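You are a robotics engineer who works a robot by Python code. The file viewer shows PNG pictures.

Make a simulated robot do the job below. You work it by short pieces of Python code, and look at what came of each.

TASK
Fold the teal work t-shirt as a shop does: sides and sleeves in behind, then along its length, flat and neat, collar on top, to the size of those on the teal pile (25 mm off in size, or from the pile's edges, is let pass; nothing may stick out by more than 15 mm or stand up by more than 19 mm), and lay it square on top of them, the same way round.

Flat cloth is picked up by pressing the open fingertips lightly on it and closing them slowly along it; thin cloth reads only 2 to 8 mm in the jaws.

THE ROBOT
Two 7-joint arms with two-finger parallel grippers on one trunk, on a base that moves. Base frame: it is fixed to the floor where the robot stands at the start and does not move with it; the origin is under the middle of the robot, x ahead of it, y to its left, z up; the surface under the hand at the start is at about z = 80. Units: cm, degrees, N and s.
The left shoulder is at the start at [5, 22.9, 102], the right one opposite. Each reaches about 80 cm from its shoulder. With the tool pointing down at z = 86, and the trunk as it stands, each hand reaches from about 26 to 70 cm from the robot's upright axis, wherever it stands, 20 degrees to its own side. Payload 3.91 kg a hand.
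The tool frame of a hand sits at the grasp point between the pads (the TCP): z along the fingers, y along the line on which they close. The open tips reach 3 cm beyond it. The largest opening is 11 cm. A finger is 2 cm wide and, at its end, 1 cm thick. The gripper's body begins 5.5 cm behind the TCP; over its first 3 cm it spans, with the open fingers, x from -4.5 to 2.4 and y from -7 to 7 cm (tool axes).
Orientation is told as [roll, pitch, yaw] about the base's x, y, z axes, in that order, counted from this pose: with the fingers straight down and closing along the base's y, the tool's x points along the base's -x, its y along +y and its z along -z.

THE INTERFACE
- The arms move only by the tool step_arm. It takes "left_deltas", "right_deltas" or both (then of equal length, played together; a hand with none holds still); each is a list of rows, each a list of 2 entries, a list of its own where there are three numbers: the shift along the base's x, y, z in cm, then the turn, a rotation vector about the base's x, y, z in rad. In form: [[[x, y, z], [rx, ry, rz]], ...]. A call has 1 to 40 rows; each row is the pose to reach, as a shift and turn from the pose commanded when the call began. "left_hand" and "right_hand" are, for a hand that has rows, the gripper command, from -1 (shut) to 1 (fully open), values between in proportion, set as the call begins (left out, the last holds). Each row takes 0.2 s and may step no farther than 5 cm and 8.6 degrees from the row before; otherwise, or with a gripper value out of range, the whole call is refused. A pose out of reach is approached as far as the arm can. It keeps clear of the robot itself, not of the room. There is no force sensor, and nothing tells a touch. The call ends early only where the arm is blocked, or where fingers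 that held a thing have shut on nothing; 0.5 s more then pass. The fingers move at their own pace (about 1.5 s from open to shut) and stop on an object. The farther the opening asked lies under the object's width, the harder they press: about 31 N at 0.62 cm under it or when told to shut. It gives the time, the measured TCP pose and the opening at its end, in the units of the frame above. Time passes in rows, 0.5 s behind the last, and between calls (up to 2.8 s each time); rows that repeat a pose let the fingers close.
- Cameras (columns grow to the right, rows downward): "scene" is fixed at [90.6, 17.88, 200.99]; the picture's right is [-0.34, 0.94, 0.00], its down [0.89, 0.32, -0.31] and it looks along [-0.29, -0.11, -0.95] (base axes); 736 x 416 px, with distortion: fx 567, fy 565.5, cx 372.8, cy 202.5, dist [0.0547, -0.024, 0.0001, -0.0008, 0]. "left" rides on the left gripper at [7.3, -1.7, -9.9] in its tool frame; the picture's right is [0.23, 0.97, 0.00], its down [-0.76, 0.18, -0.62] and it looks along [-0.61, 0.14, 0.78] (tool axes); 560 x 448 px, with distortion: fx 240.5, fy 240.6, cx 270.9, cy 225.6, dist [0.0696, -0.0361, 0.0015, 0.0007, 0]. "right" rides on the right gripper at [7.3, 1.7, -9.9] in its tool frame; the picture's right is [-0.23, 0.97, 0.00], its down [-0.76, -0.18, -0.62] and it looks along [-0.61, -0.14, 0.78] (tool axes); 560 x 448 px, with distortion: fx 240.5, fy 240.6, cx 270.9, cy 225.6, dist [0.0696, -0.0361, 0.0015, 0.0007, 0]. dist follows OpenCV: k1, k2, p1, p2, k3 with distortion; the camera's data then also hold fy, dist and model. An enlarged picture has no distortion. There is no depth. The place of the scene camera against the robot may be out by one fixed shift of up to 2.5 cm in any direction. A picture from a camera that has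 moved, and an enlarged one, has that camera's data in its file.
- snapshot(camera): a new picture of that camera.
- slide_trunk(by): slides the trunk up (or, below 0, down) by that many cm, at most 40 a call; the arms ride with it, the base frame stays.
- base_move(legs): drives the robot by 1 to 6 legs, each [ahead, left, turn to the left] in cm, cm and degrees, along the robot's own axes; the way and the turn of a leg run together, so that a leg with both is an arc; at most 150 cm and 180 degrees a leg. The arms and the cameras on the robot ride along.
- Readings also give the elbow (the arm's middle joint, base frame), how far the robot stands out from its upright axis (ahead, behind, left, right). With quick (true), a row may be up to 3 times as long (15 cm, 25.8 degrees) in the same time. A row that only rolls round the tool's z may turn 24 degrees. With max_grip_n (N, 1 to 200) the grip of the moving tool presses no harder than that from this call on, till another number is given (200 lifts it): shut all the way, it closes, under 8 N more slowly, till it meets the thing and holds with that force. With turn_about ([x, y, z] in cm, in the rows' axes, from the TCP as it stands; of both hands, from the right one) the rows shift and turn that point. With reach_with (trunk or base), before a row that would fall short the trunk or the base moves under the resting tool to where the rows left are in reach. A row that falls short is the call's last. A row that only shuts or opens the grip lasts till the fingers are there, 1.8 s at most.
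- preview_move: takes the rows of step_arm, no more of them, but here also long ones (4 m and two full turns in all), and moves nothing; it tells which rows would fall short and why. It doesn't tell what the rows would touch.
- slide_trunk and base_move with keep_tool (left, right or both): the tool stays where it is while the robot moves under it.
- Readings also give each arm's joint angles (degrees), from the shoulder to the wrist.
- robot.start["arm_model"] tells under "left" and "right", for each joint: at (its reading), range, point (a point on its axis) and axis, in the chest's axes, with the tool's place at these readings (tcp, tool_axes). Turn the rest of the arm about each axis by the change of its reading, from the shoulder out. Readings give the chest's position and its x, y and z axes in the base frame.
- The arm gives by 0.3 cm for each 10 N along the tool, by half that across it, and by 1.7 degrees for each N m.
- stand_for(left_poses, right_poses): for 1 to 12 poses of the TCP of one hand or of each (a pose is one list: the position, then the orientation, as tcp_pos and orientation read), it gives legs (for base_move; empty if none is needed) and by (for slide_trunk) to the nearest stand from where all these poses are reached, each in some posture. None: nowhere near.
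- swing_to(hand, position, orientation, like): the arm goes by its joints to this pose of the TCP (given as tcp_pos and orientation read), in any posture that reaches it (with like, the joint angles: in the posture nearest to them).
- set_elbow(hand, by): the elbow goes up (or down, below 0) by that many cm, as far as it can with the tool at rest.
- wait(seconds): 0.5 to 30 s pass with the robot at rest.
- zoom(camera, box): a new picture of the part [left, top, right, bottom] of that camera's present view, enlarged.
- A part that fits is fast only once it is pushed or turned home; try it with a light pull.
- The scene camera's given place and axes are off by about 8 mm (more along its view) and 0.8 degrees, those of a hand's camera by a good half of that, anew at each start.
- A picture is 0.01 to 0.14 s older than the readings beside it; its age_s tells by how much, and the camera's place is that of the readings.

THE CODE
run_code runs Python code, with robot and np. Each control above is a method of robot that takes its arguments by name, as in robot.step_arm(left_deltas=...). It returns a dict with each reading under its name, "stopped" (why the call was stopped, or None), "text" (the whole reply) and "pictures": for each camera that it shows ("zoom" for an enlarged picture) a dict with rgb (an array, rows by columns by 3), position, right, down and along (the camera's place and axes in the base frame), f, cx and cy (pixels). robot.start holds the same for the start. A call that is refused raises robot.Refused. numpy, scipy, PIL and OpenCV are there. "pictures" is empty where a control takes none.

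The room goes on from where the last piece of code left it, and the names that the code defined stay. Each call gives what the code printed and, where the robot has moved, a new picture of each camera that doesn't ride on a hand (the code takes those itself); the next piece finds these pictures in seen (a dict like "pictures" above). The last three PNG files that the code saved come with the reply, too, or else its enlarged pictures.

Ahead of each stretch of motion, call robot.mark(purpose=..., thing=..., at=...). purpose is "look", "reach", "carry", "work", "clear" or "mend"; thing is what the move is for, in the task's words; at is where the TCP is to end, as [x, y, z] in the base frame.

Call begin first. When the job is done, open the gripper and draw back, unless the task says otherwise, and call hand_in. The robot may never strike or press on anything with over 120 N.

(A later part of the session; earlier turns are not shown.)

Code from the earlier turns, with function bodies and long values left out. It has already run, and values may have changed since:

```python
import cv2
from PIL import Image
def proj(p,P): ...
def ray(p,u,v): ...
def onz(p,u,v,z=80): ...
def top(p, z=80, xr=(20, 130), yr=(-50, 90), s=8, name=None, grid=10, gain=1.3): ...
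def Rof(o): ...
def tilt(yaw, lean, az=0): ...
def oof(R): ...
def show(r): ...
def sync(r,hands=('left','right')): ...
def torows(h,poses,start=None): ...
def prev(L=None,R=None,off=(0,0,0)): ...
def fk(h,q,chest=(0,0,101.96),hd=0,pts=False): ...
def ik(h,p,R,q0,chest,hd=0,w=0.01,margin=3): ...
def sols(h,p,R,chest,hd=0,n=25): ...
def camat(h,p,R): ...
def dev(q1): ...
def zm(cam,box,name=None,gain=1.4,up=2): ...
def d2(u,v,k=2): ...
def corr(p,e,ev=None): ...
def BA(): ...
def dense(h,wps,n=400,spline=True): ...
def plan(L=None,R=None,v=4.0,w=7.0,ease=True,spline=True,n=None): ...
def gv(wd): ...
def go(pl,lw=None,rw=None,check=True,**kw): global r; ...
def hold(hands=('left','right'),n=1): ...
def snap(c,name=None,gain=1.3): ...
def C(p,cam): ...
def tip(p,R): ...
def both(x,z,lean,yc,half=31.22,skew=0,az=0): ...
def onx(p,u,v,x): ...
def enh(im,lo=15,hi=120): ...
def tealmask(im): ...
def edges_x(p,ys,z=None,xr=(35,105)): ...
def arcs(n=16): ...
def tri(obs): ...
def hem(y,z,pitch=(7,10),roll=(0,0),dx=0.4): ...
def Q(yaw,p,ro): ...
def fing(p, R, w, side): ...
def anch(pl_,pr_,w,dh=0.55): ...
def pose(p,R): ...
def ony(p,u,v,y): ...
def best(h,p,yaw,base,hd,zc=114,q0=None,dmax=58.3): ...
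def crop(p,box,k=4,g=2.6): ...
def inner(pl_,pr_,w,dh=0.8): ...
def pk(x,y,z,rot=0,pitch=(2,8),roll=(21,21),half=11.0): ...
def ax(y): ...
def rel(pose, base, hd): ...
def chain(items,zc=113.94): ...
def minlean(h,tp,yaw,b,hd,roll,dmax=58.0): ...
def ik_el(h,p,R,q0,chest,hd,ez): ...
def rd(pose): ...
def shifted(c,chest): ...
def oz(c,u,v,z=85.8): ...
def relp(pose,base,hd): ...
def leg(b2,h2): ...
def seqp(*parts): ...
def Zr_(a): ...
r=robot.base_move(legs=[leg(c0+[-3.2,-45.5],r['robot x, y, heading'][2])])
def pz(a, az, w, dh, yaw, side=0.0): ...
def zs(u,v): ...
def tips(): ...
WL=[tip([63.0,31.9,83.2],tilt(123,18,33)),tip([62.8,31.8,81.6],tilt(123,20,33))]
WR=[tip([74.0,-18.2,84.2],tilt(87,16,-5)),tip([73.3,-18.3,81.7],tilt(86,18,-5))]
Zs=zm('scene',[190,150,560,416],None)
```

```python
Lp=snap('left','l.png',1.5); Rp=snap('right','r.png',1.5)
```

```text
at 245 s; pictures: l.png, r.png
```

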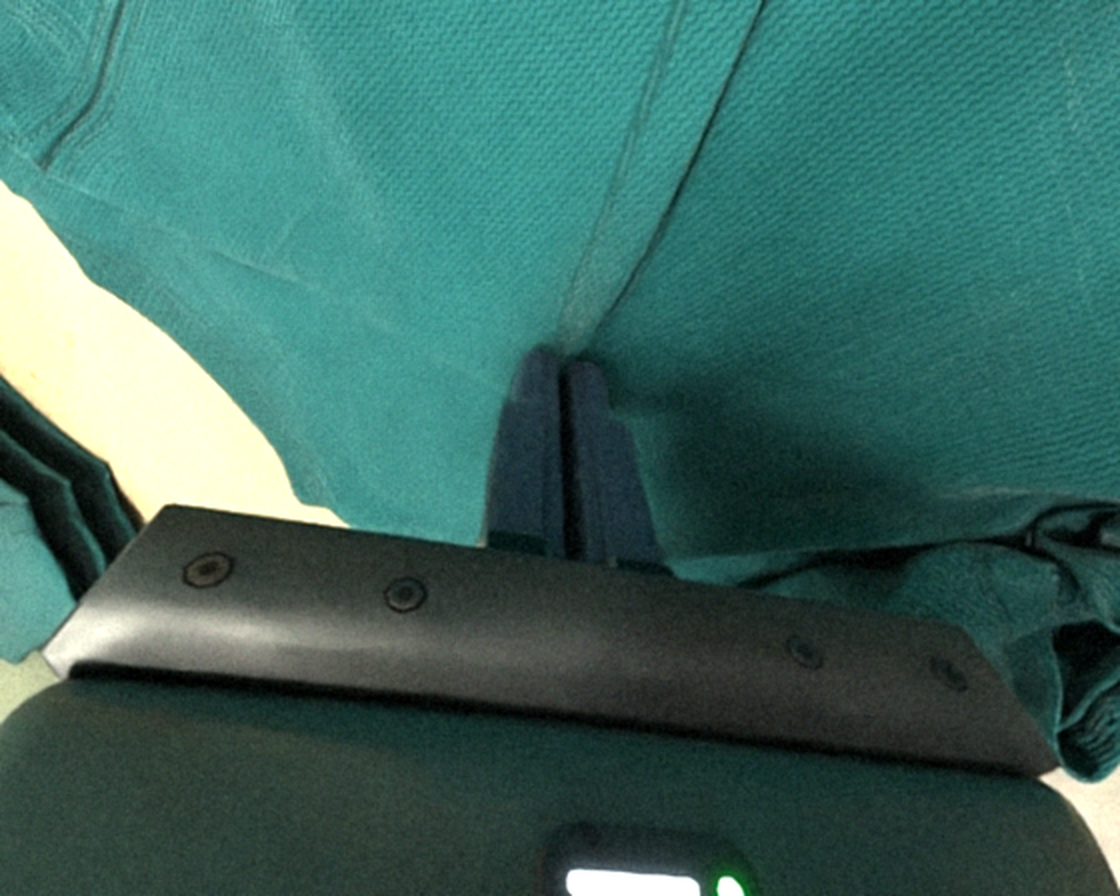

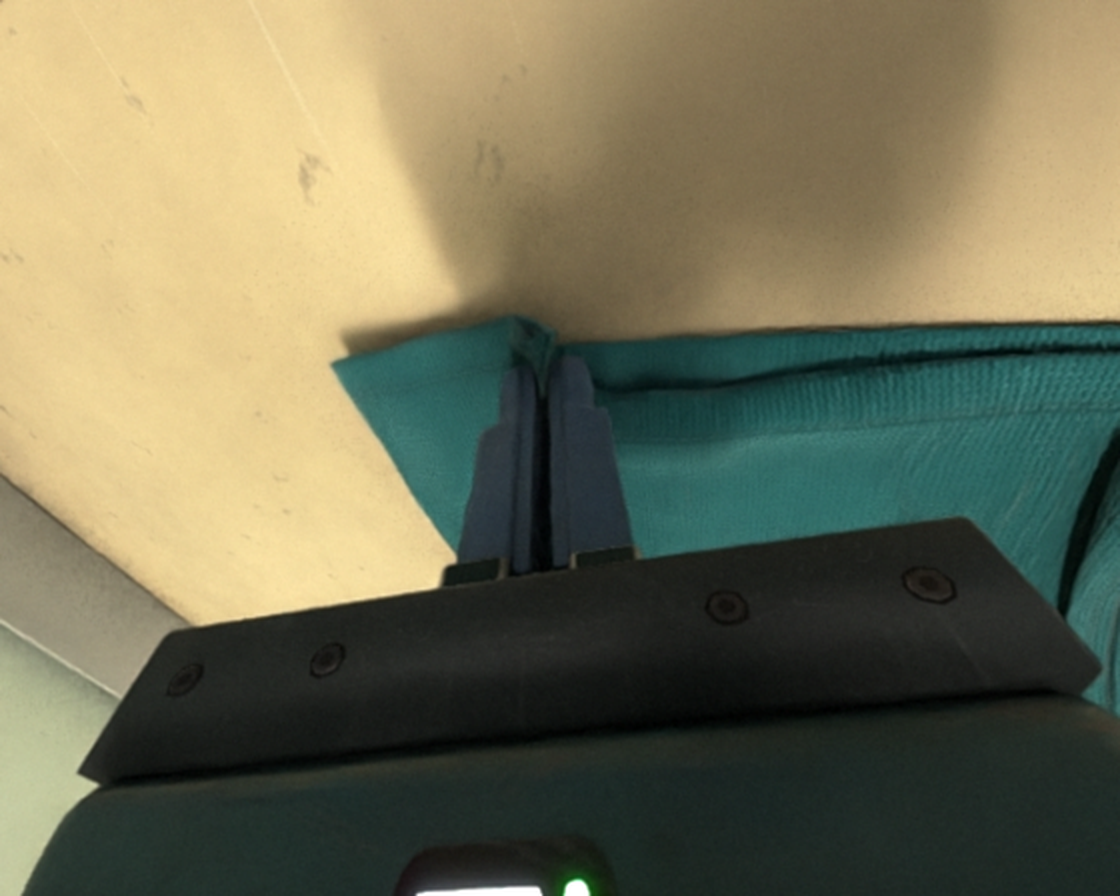

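```python
robot.mark(purpose='mend',thing='teal work t-shirt',at=[55,31,94])
RL=tilt(123,20,33); RR=tilt(86,18,-5)
uL=np.array([np.cos(np.radians(213)),np.sin(np.radians(213)),0]); uR=np.array([-1,0.07,0])
tL=tips()['left']; tR=tips()['right']
pl=seqp(dict(L=[tip(tL+1.5*uL+[0,0,0.15],RL)],R=[tip(tR+1.5*uR+[0,0,0.25],RR)],n=4,ease=False),
        dict(L=[tip(tL+3.6*uL+[0,0,0.5],RL),tip(tL+5.5*uL+[0,0,4],tilt(132,14,33)),tip((56,31,91),tilt(180,0))],
             R=[tip(tR+3.6*uR+[0,0,0.6],RR),tip(tR+6.5*uR+[0,0,3.5],tilt(87,12,-5)),tip((60,-14.5,88),tilt(88,0))],v=2.5,w=8))
print(len(pl['left']))
go(pl,lw=3.5,rw=3.5)
Lp=snap('left','l.png',1.5); Rp=snap('right','r.png',1.5)
Zs=zm('scene',[190,150,560,416],None); top(C(Zs,'scene'),80.9,(42,94),(-26,54),20,'t.png',grid=5,gain=2.2)
```

```text
15
t 248.5 stopped None base [24.03, 2.76, -0.3] chest [24.19, 2.37, 113.87] out [42.0, 30.0, 59.0, 51.0]
  left [55.97, 30.93, 94.0] [-0.2, 0.2, -180.0] w 3.46 elb [38.11, 55.0, 114.4] q [94.9, 77.5, -97.3, 134.6, -91.3, 87.5, 57.5] cmd [56. 31. 94.]
  right [60.01, -14.52, 91.04] [-0.1, 0.2, 88.0] w 3.46 elb [50.59, -42.91, 112.8] q [87.8, 49.4, -95.5, 125.0, -95.4, 85.1, 167.7] cmd [ 60.  -14.5  91. ]
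at 248 s; pictures: scene, l.png, r.png, t.png
```

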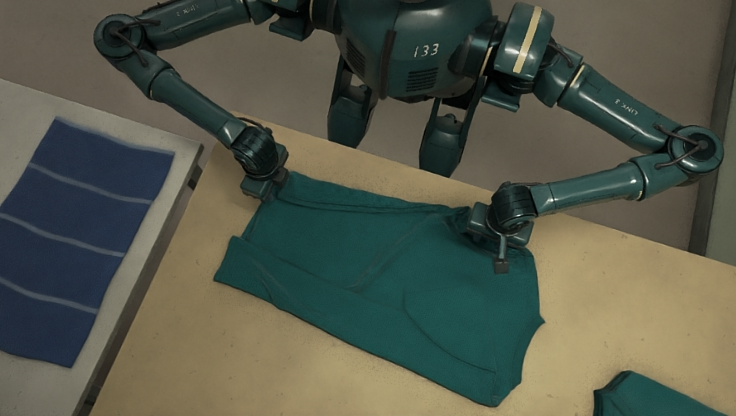

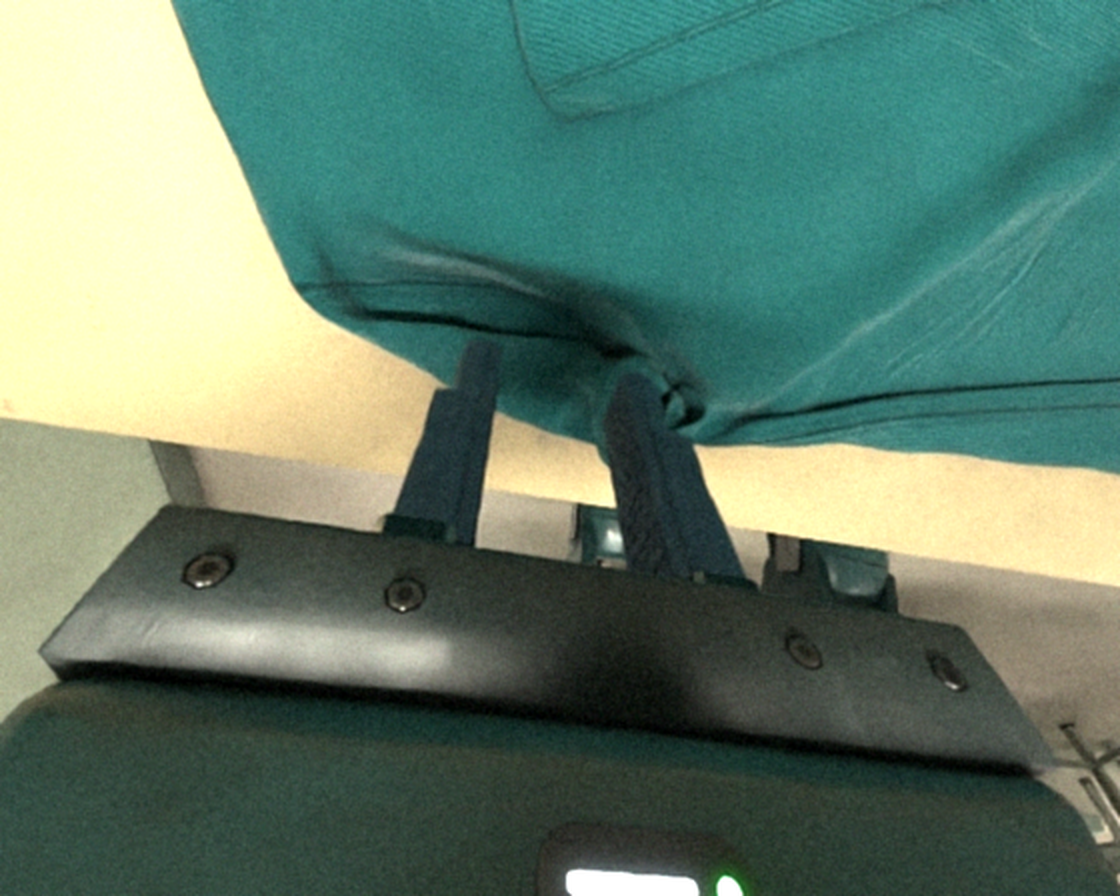

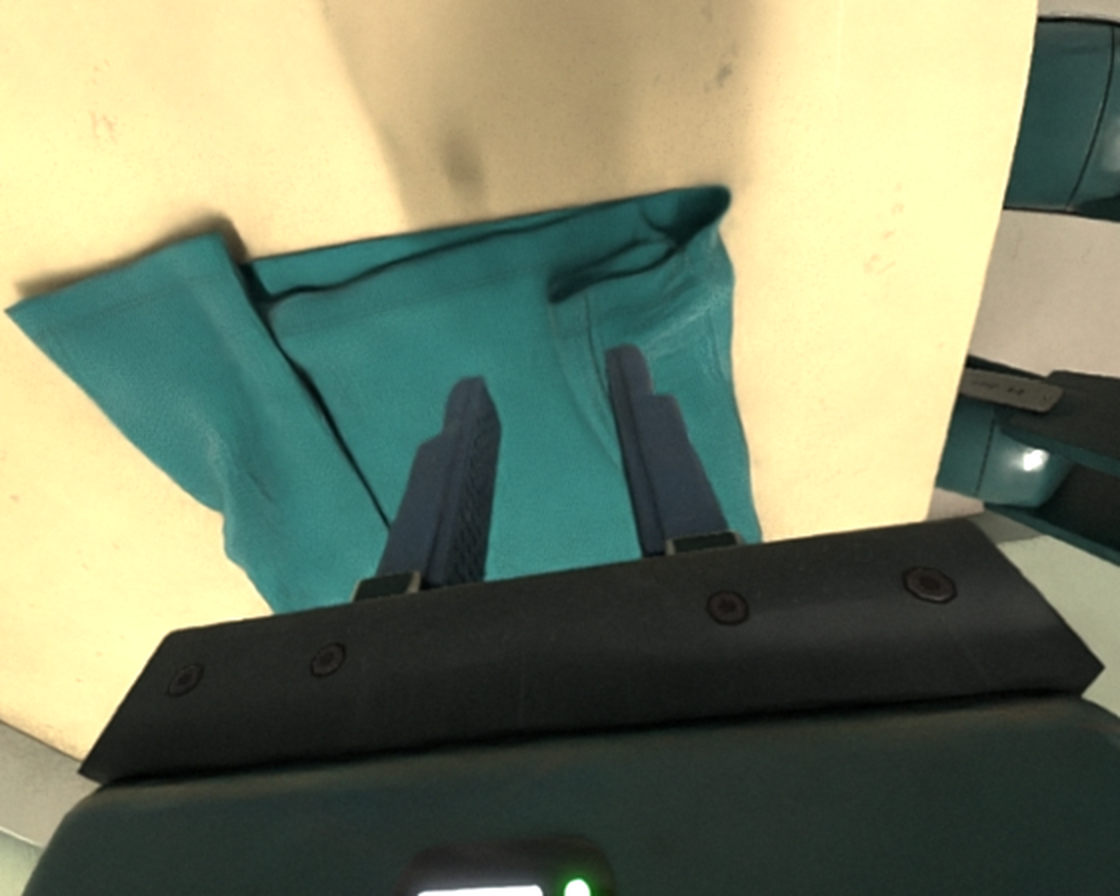

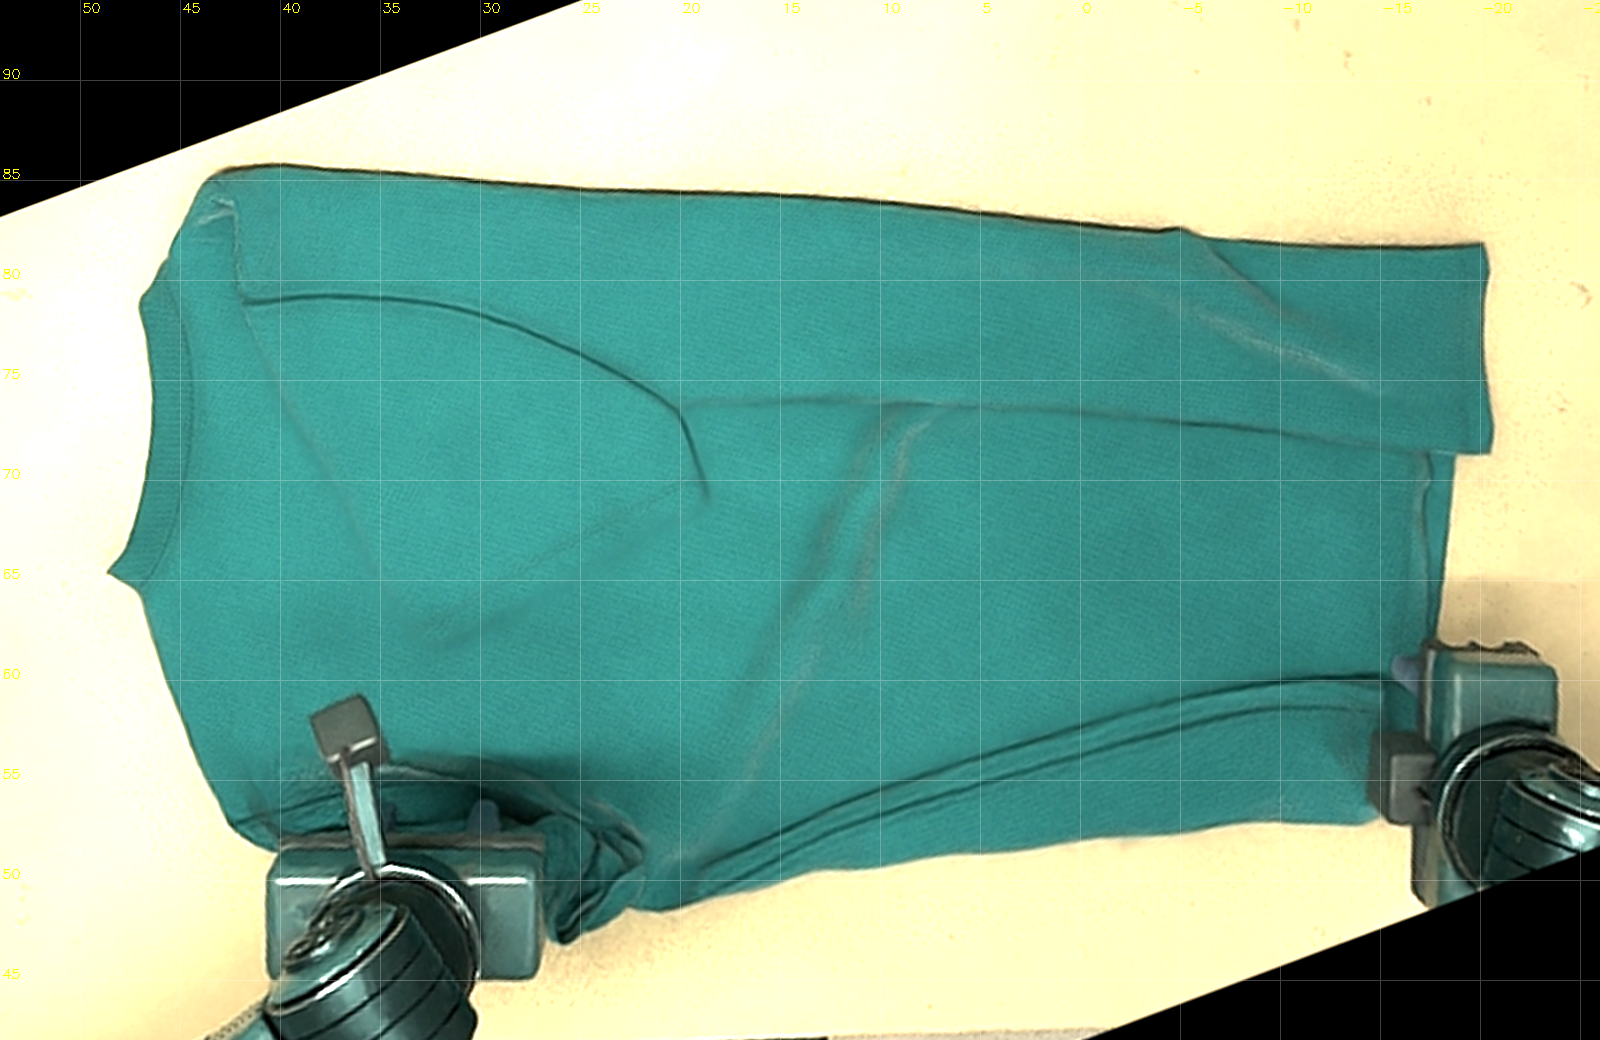

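```python
Zl=zm('left',[130,90,390,270],'zl.png',gain=2.0,up=2.2)
Zr=zm('right',[240,70,400,230],'zr.png',gain=1.8,up=2)
Z2=zm('scene',[425,190,545,270],'zs.png',gain=2.8,up=2)
print(Zl['rgb'].shape,Zr['rgb'].shape,Z2['rgb'].shape)
```

```text
(445, 560, 3) (445, 560, 3) (416, 736, 3)
at 248 s; pictures: zl.png, zr.png, zs.png
```

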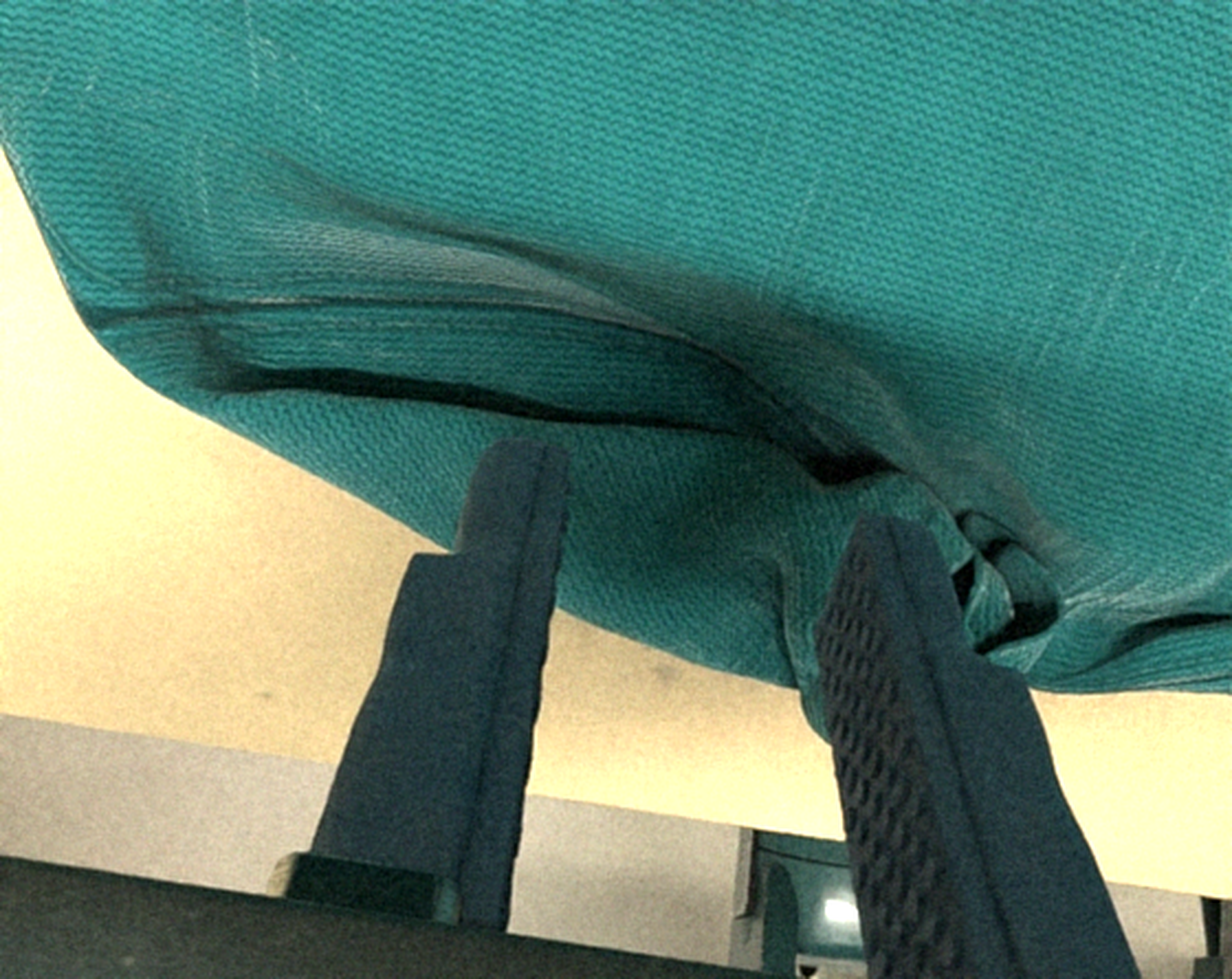

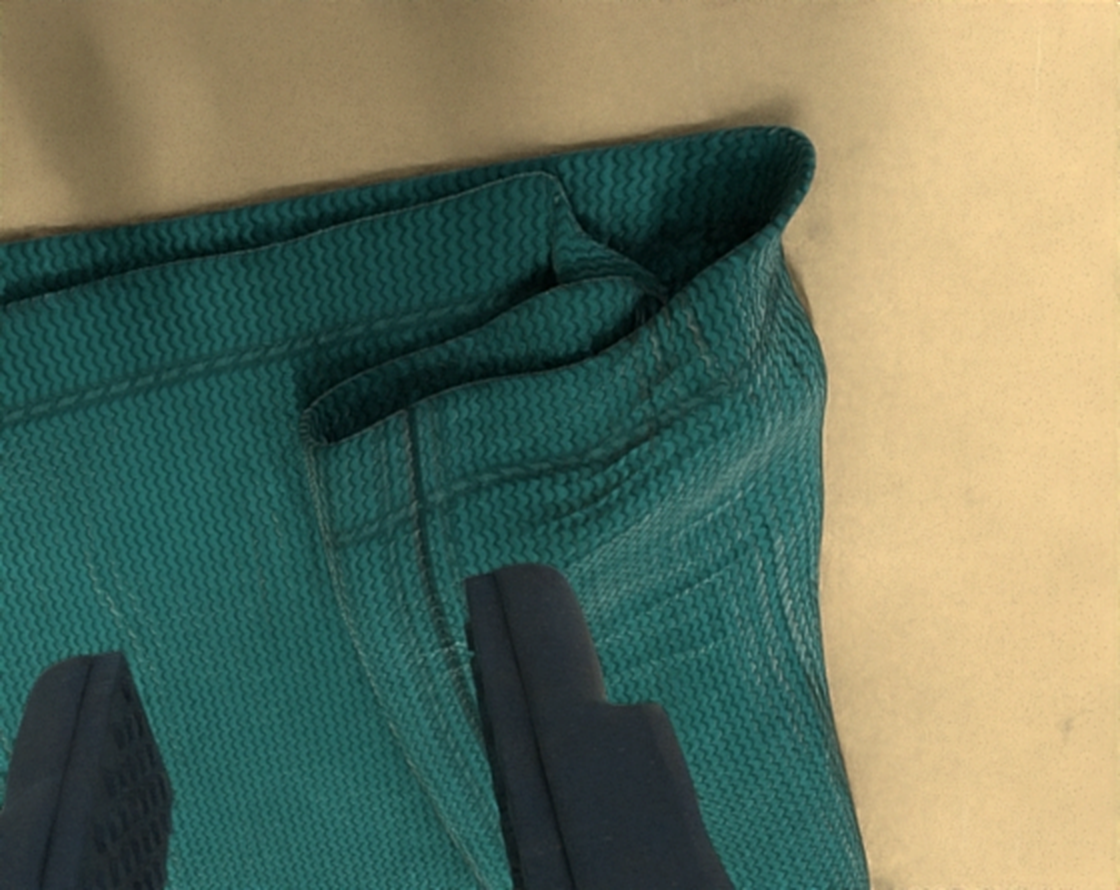

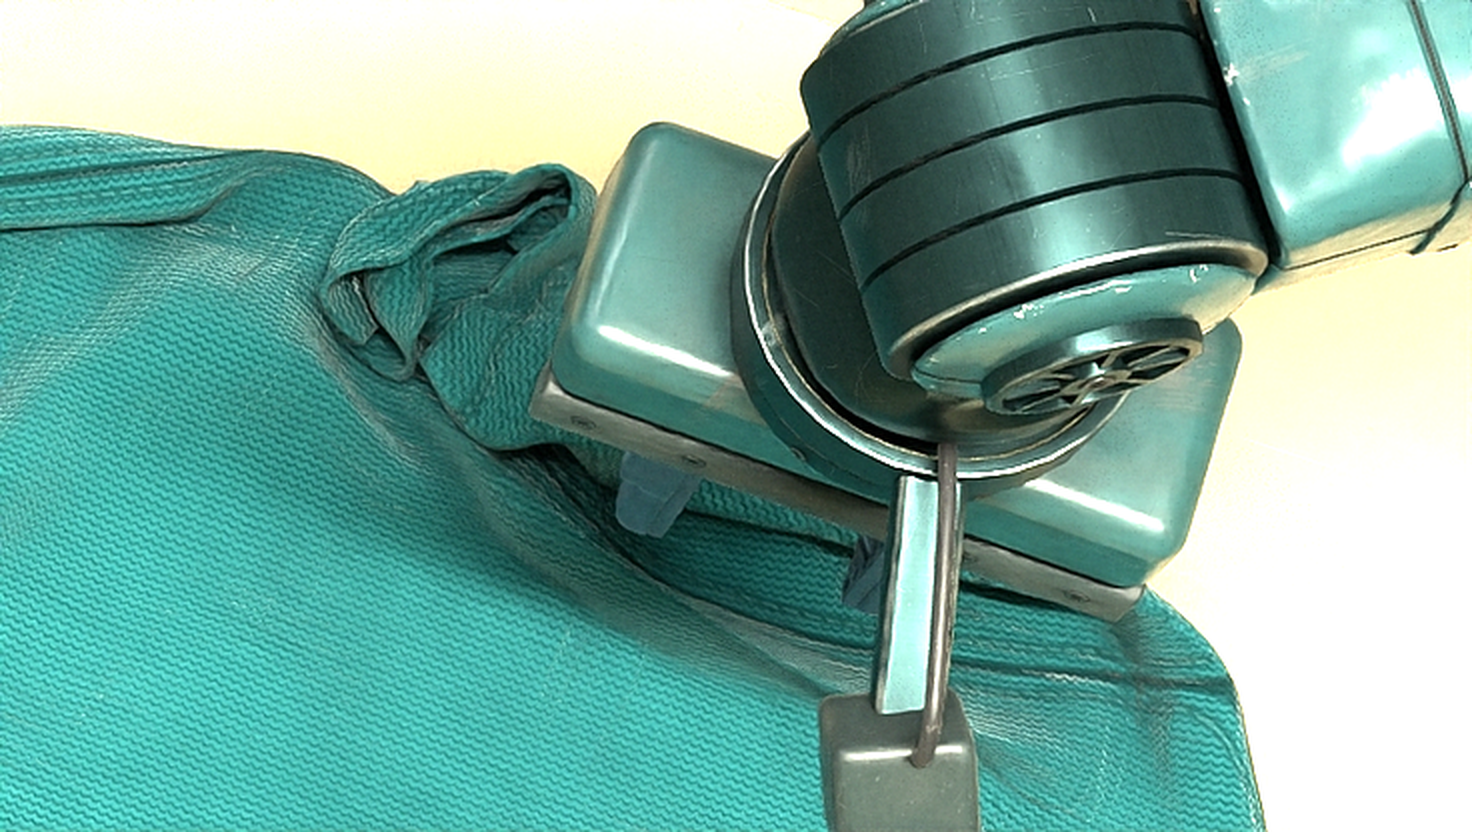

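```python
Z2=zm('scene',[430,190,500,240],None)
im=Z2['rgb'].astype(float); im=(np.clip(im/110,0,1)**0.8*255).astype(np.uint8)
Image.fromarray(im).crop((100,20,620,400)).resize((1560,1140),Image.LANCZOS).save('zs.png')
Zl=zm('left',[280,155,370,240],None)
im=Zl['rgb'].astype(float); print(im.mean()); im=(np.clip(im/120,0,1)**0.8*255).astype(np.uint8)
Image.fromarray(cv2.GaussianBlur(im,(0,0),1.0)).resize((1120,890),Image.LANCZOS).save('zl.png')
```

```text
64.37290797217763
at 248 s; pictures: zs.png, zl.png
```

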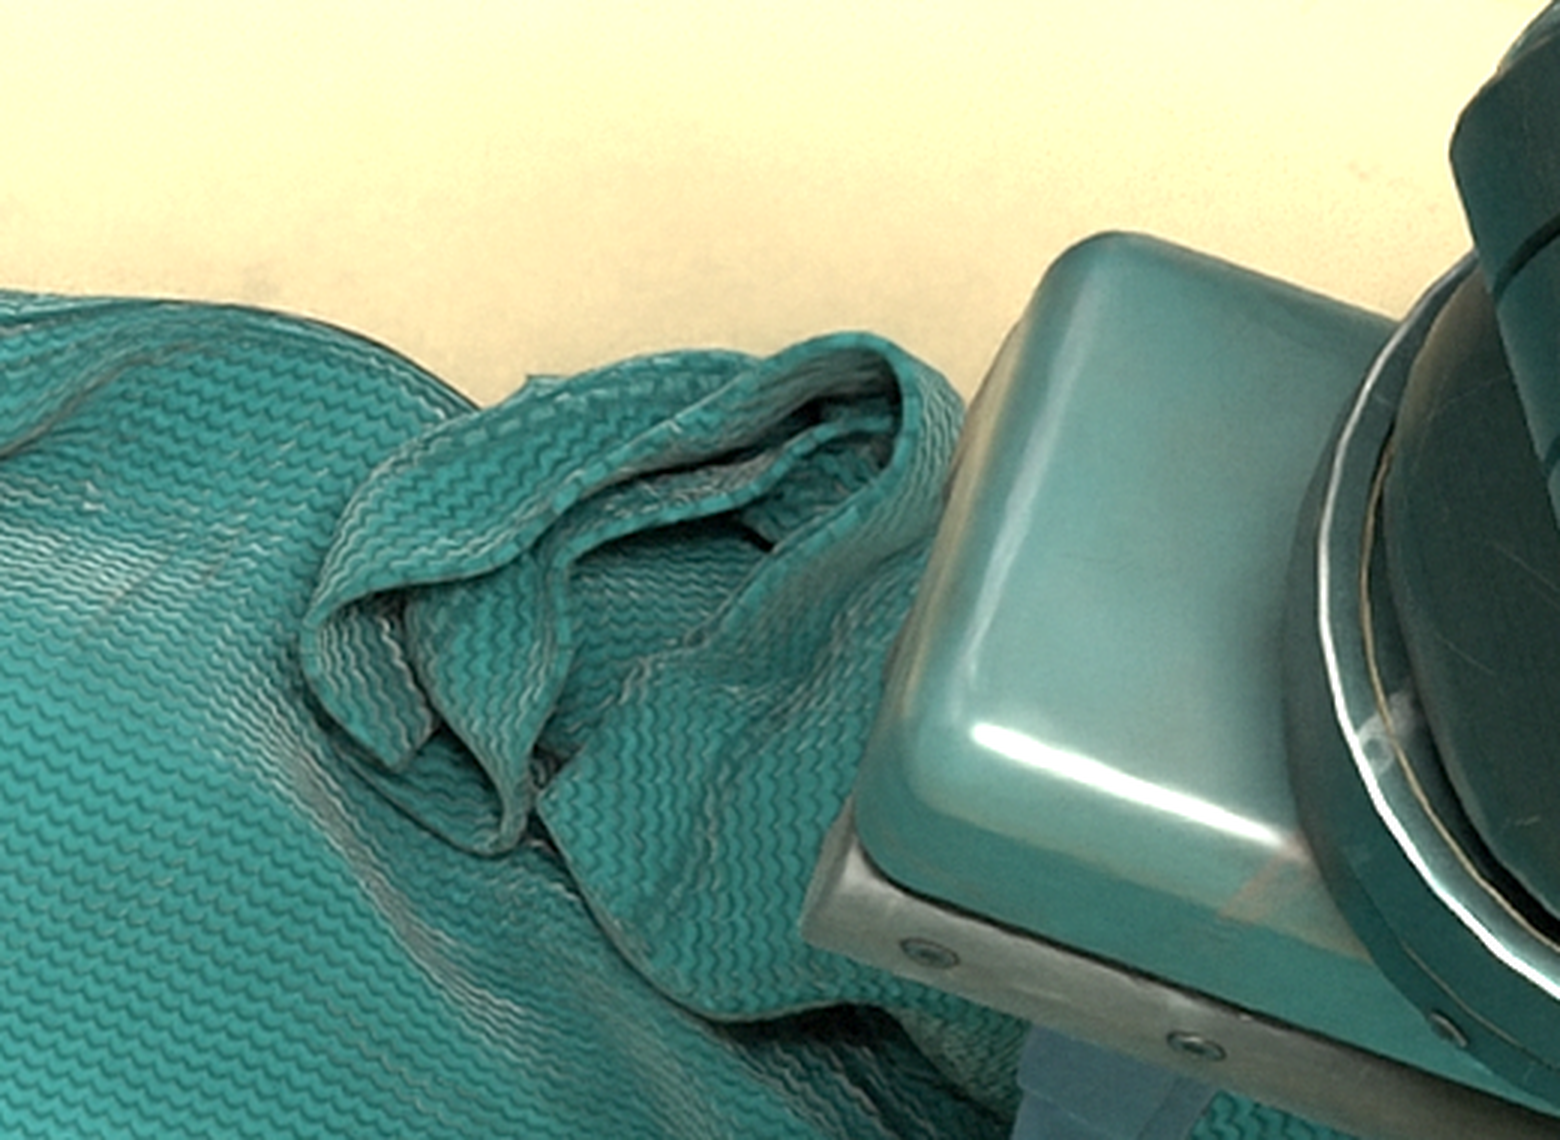

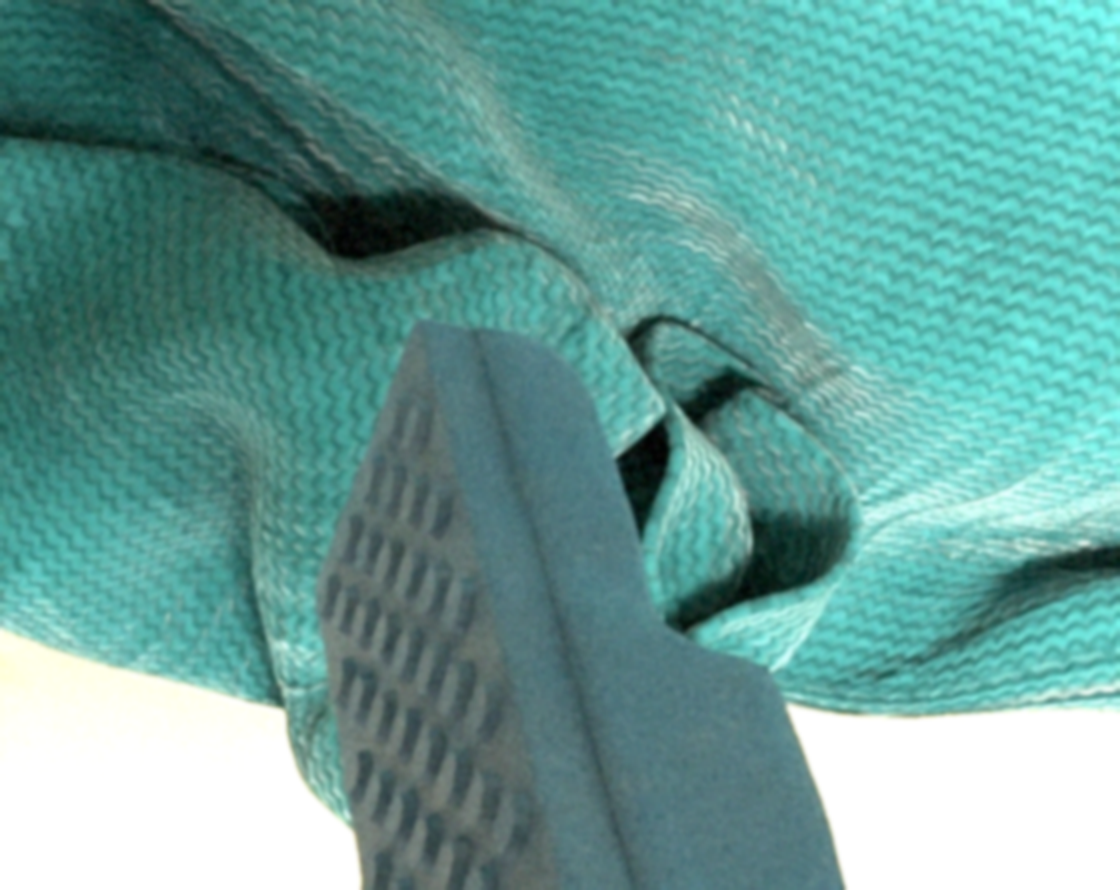

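```python
cs=C(Z2,'scene'); cl=C(Zl,'left')
def s3(u,v): return (100+(u+.5)/3-.5,20+(v+.5)/3-.5)
def l2(u,v): return ((u+.5)/2-.5,(v+.5)/2-.5)
pairs={'corner':((538,797),(667,413)),'apex':((740,1020),(495,232)),'notch':((865,1003),(350,262)),'loop2':((500,853),(662,318)),'tip3':((398,772),(745,385)),'loopL':((303,640),(858,520))}
for k,(a,b) in pairs.items():
    try: print(k,tri(cs,s3(*a),cl,l2(*b)))
    except Exception as e: print(k,e)
```

```text
corner tri() takes 1 positional argument but 4 were given
apex tri() takes 1 positional argument but 4 were given
notch tri() takes 1 positional argument but 4 were given
loop2 tri() takes 1 positional argument but 4 were given
tip3 tri() takes 1 positional argument but 4 were given
loopL tri() takes 1 positional argument but 4 were given
at 248 s; pictures: none, as the robot has not moved
```

```python
def tri2(obs):
    A=np.zeros((3,3));b=np.zeros(3);rs=[]
    for p,uv in obs:
        d=ray(p,*uv); d=d/np.linalg.norm(d); M=np.eye(3)-np.outer(d,d); A+=M; b+=M@p['position']; rs.append((M,p['position']))
    x=np.linalg.solve(A,b); return x.round(2),[round(float(np.linalg.norm(M@(x-o))),2) for M,o in rs]
for k,(a,b) in pairs.items():
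    print(k,tri2([(cs,s3(*a)),(cl,l2(*b))]), 'scene@82',onz(cs,*s3(*a),82).round(1),'left@82',onz(cl,*l2(*b),82).round(1))
for k,a in {'top loop':(880,340),'mid':(560,520),'corner+':(640,680),'surf':(700,850)}.items(): print(k,onz(cs,*s3(*a),83).round(1))
# fingertips as a check of the calibration
Lp=snap('left'); Rp=snap('right')
cr=C(Zr,'right')
for k,uv in {'flap corner':(305,425),'seam at hem':(410,408),'edge 3':(335,560),'edge 6':(385,720),'crease corner':(810,160),'inner crease':(550,178),'inner2':(660,295),'back hem':(0,305),'front hem':(0,238)}.items():
    print(k,onz(cr,*l2(*uv),81.0).round(1),onz(cr,*l2(*uv),81.8).round(1))
top(C(Lp,'left'),82,(42,64),(14,48),40,'tl.png',grid=2,gain=1.9);
```

```text
corner (array([52.79, 24.26, 83.96]), [0.14, 0.14]) scene@82 [52.3 24.3 82. ] left@82 [51.6 23.4 82. ]
apex (array([54.16, 26.48, 84.09]), [0.09, 0.09]) scene@82 [53.6 26.6 82. ] left@82 [53.1 25.8 82. ]
notch (array([53.5 , 27.5 , 83.79]), [0.15, 0.15]) scene@82 [53.1 27.6 82. ] left@82 [52.5 27.1 82. ]
loop2 (array([53.01, 24.14, 82.61]), [0.09, 0.09]) scene@82 [52.9 24.1 82. ] left@82 [52.6 23.9 82. ]
tip3 (array([52.59, 23.09, 82.66]), [0.14, 0.14]) scene@82 [52.5 23.1 82. ] left@82 [52.1 22.8 82. ]
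loopL (array([52.04, 21.92, 83.73]), [0.19, 0.19]) scene@82 [51.7 21.9 82. ] left@82 [50.9 21.  82. ]
top loop [47.6 25.8 83. ]
mid [50.1 23.6 83. ]
corner+ [51.3 24.8 83. ]
surf [52.6 25.7 83. ]
flap corner [ 60.2 -14.4  81. ] [ 60.1 -14.7  81.8]
seam at hem [ 58.6 -14.3  81. ] [ 58.6 -14.6  81.8]
edge 3 [ 60.3 -12.2  81. ] [ 60.2 -12.6  81.8]
edge 6 [60.2 -9.1 81. ] [60.1 -9.6 81.8]
crease corner [ 52.9 -16.1  81. ] [ 53.1 -16.3  81.8]
inner crease [ 56.2 -16.8  81. ] [ 56.3 -17.   81.8]
inner2 [ 54.9 -14.9  81. ] [ 55.1 -15.2  81.8]
back hem [ 63.9 -17.2  81. ] [ 63.7 -17.4  81.8]
front hem [ 63.6 -18.   81. ] [ 63.3 -18.2  81.8]
at 248 s; pictures: tl.png
```

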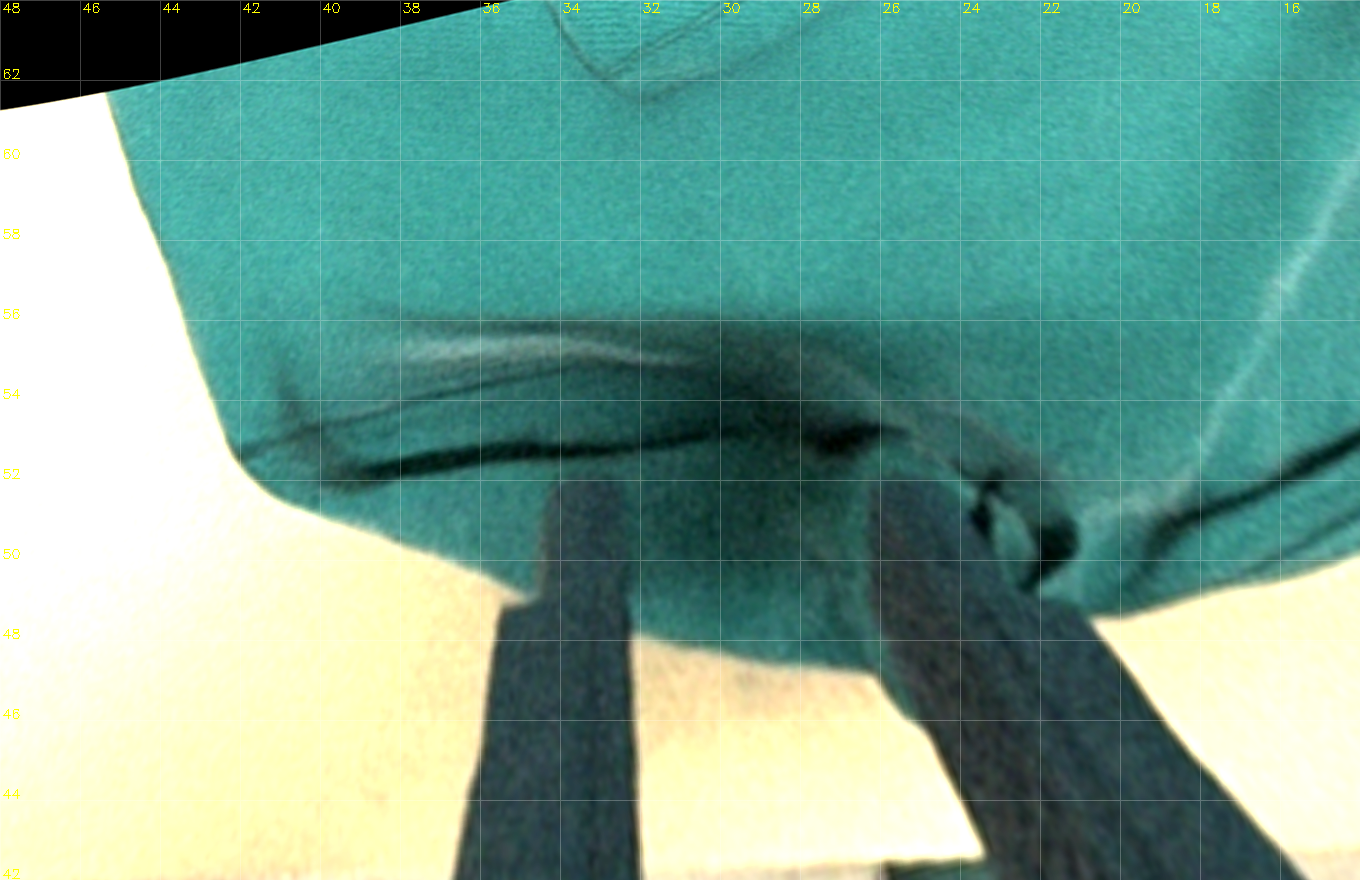

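```python
print([ (j['range']) for j in robot.start['arm_model']['left']['joints']] if 'joints' in robot.start['arm_model']['left'] else robot.start['arm_model']['left'])
b=np.array(r['chest position'][:2]); hd=r['robot x, y, heading'][2]
Rr=tilt(88,0)
items=[]
for ln in (20,30,40,45):
    items.append(((tip((52,26.5,84),tilt(90,ln,180)),tip((59.5,-12.6,81),Rr)),b,hd))
items+= [((tip((64,30,94),tilt(110,30,170)),tip((62,-14,86),tilt(88,5,180))),b,hd),((tip((80,31.5,82.5),tilt(135,20,150)),tip((65,-16,82),tilt(88,15,180))),b,hd),((tip((80,31.5,82.5),tilt(135,5,150)),tip((65,-16,82),tilt(95,15,180))),b,hd)]
chain(items)
```

```text
{'at': [-8.87, 127.71, 37.17, 105.71, -46.28, 100.11, -144.57], 'range': [[-66.0, 170.0], [-23.0, 147.0], [-147.0, 147.0], [2.0, 144.0], [-164.0, 164.0], [-115.0, 115.0], [-172.0, 172.0]], 'point': [[5.0, 16.46, 0.0], [5.0, 22.9, 0.0], [5.88, 30.26, 5.62], [9.65, 46.68, 19.43], [18.01, 42.54, 22.44], [34.4, 30.91, 25.97], [34.36, 30.89, 20.47]], 'axis': [[0.0, -1.0, 0.0], [0.988, 0.0, -0.1543], [-0.0944, -0.7911, -0.6044], [0.4997, 0.4874, -0.716], [-0.8033, 0.57, -0.1726], [0.5795, 0.8149, -0.006], [0.0059, 0.0031, 1.0]], 'slides': [False, False, False, False, False, False, False], 'tcp': [34.28, 30.85, 6.97], 'tool_axes': [[-1.0, -0.0002, 0.006], [-0.0002, 1.0, -0.0031], [-0.0059, -0.0031, -1.0]]}
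b [24.2  2.4]  -0.3 | l [53. 26. 87.] e 0.0 0.0 q [  83   63 -102  125  -85   87  -28] elb [ 45.  52. 112.] | r [ 60. -13.  84.] e 0.0 0.1 q [  71   45  -91  121 -109   85  169] elb [ 51. -41. 106.] 
b [24.2  2.4]  -0.3 | l [54. 26. 87.] e 0.0 0.0 q [  82   59 -102  117  -77   91  -33] elb [ 47.  51. 111.] | r [ 60. -13.  84.] e 0.0 0.0 q [  71   45  -91  122 -109   85  169] elb [ 51. -41. 106.] 
b [24.2  2.4]  -0.3 | l [54. 26. 86.] e 0.0 0.0 q [  80   54 -102  108  -70   96  -37] elb [ 49.  49. 110.] | r [ 60. -13.  84.] e 0.0 0.0 q [  71   45  -91  122 -109   85  169] elb [ 51. -41. 106.] 
b [24.2  2.4]  -0.3 | l [54. 26. 86.] e 0.0 0.0 q [  79   52 -103  104  -66   99  -39] elb [ 50.  48. 110.] | r [ 60. -13.  84.] e 0.0 0.0 q [  71   45  -91  122 -109   85  169] elb [ 51. -41. 106.] 
b [24.2  2.4]  -0.3 | l [65. 30. 97.] e 0.0 0.0 q [ 95  48 -99  91 -70 110 -25] elb [ 52.  47. 116.] | r [ 62. -14.  89.] e 0.0 0.0 q [ 76  45 -85 115 -96  91 161] elb [ 52. -41. 109.] 
b [24.2  2.4]  -0.3 | l [81. 31. 85.] e 0.0 0.0 q [  85   23 -106   43  -83   94  -25] elb [ 58.  35. 111.] | r [ 66. -16.  85.] e 0.0 0.0 q [ 73  41 -87  98 -91  92 148] elb [ 53. -40. 107.] 
b [24.2  2.4]  -0.3 | l [80. 31. 85.] e 0.0 0.0 q [  87   37 -103   65  -86   80  -17] elb [ 55.  42. 112.] | r [ 66. -16.  85.] e 0.0 0.0 q [ 73  41 -87  98 -91  92 141] elb [ 53. -40. 107.]
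at 248 s; pictures: none, as the robot has not moved
```

```python
robot.mark(purpose='mend',thing='teal work t-shirt',at=[57,26.7,89])
PR=pz((57.6,-12.5,80.8),0,3.5,-0.1,89.0); print(rd(PR))
pl=plan(L=[tip((55.3,26.7,86.6),tilt(90,36,180))],R=[(PR[0]+[0,0,2.0],PR[1])],v=3,w=8)
print(len(pl['left'])); go(pl)
Lp=snap('left','l.png',1.7); Rp=snap('right','r.png',1.7)
Zl=zm('left',[210,100,370,228],'zl.png',gain=2.0,up=2.2)
```

```text
[59.82, -12.54, 83.75, 1.3, 0.0, 89.0]
14
t 251.7 stopped None base [24.03, 2.77, -0.3] chest [24.19, 2.38, 113.86] out [50.0, 30.0, 53.0, 50.0]
  left [57.07, 26.68, 89.03] [36.0, 0.1, 90.1] w 3.46 elb [49.41, 48.89, 112.21] q [86.6, 53.4, -103.0, 105.6, -67.8, 97.5, -38.2] cmd [57.06 26.7  89.03]
  right [59.82, -12.53, 85.76] [1.0, 0.2, 88.8] w 3.46 elb [52.32, -40.91, 110.4] q [82.3, 44.4, -99.8, 121.4, -101.7, 80.4, 169.3] cmd [ 59.82 -12.54  85.75]
at 252 s; pictures: scene, l.png, r.png, zl.png
```

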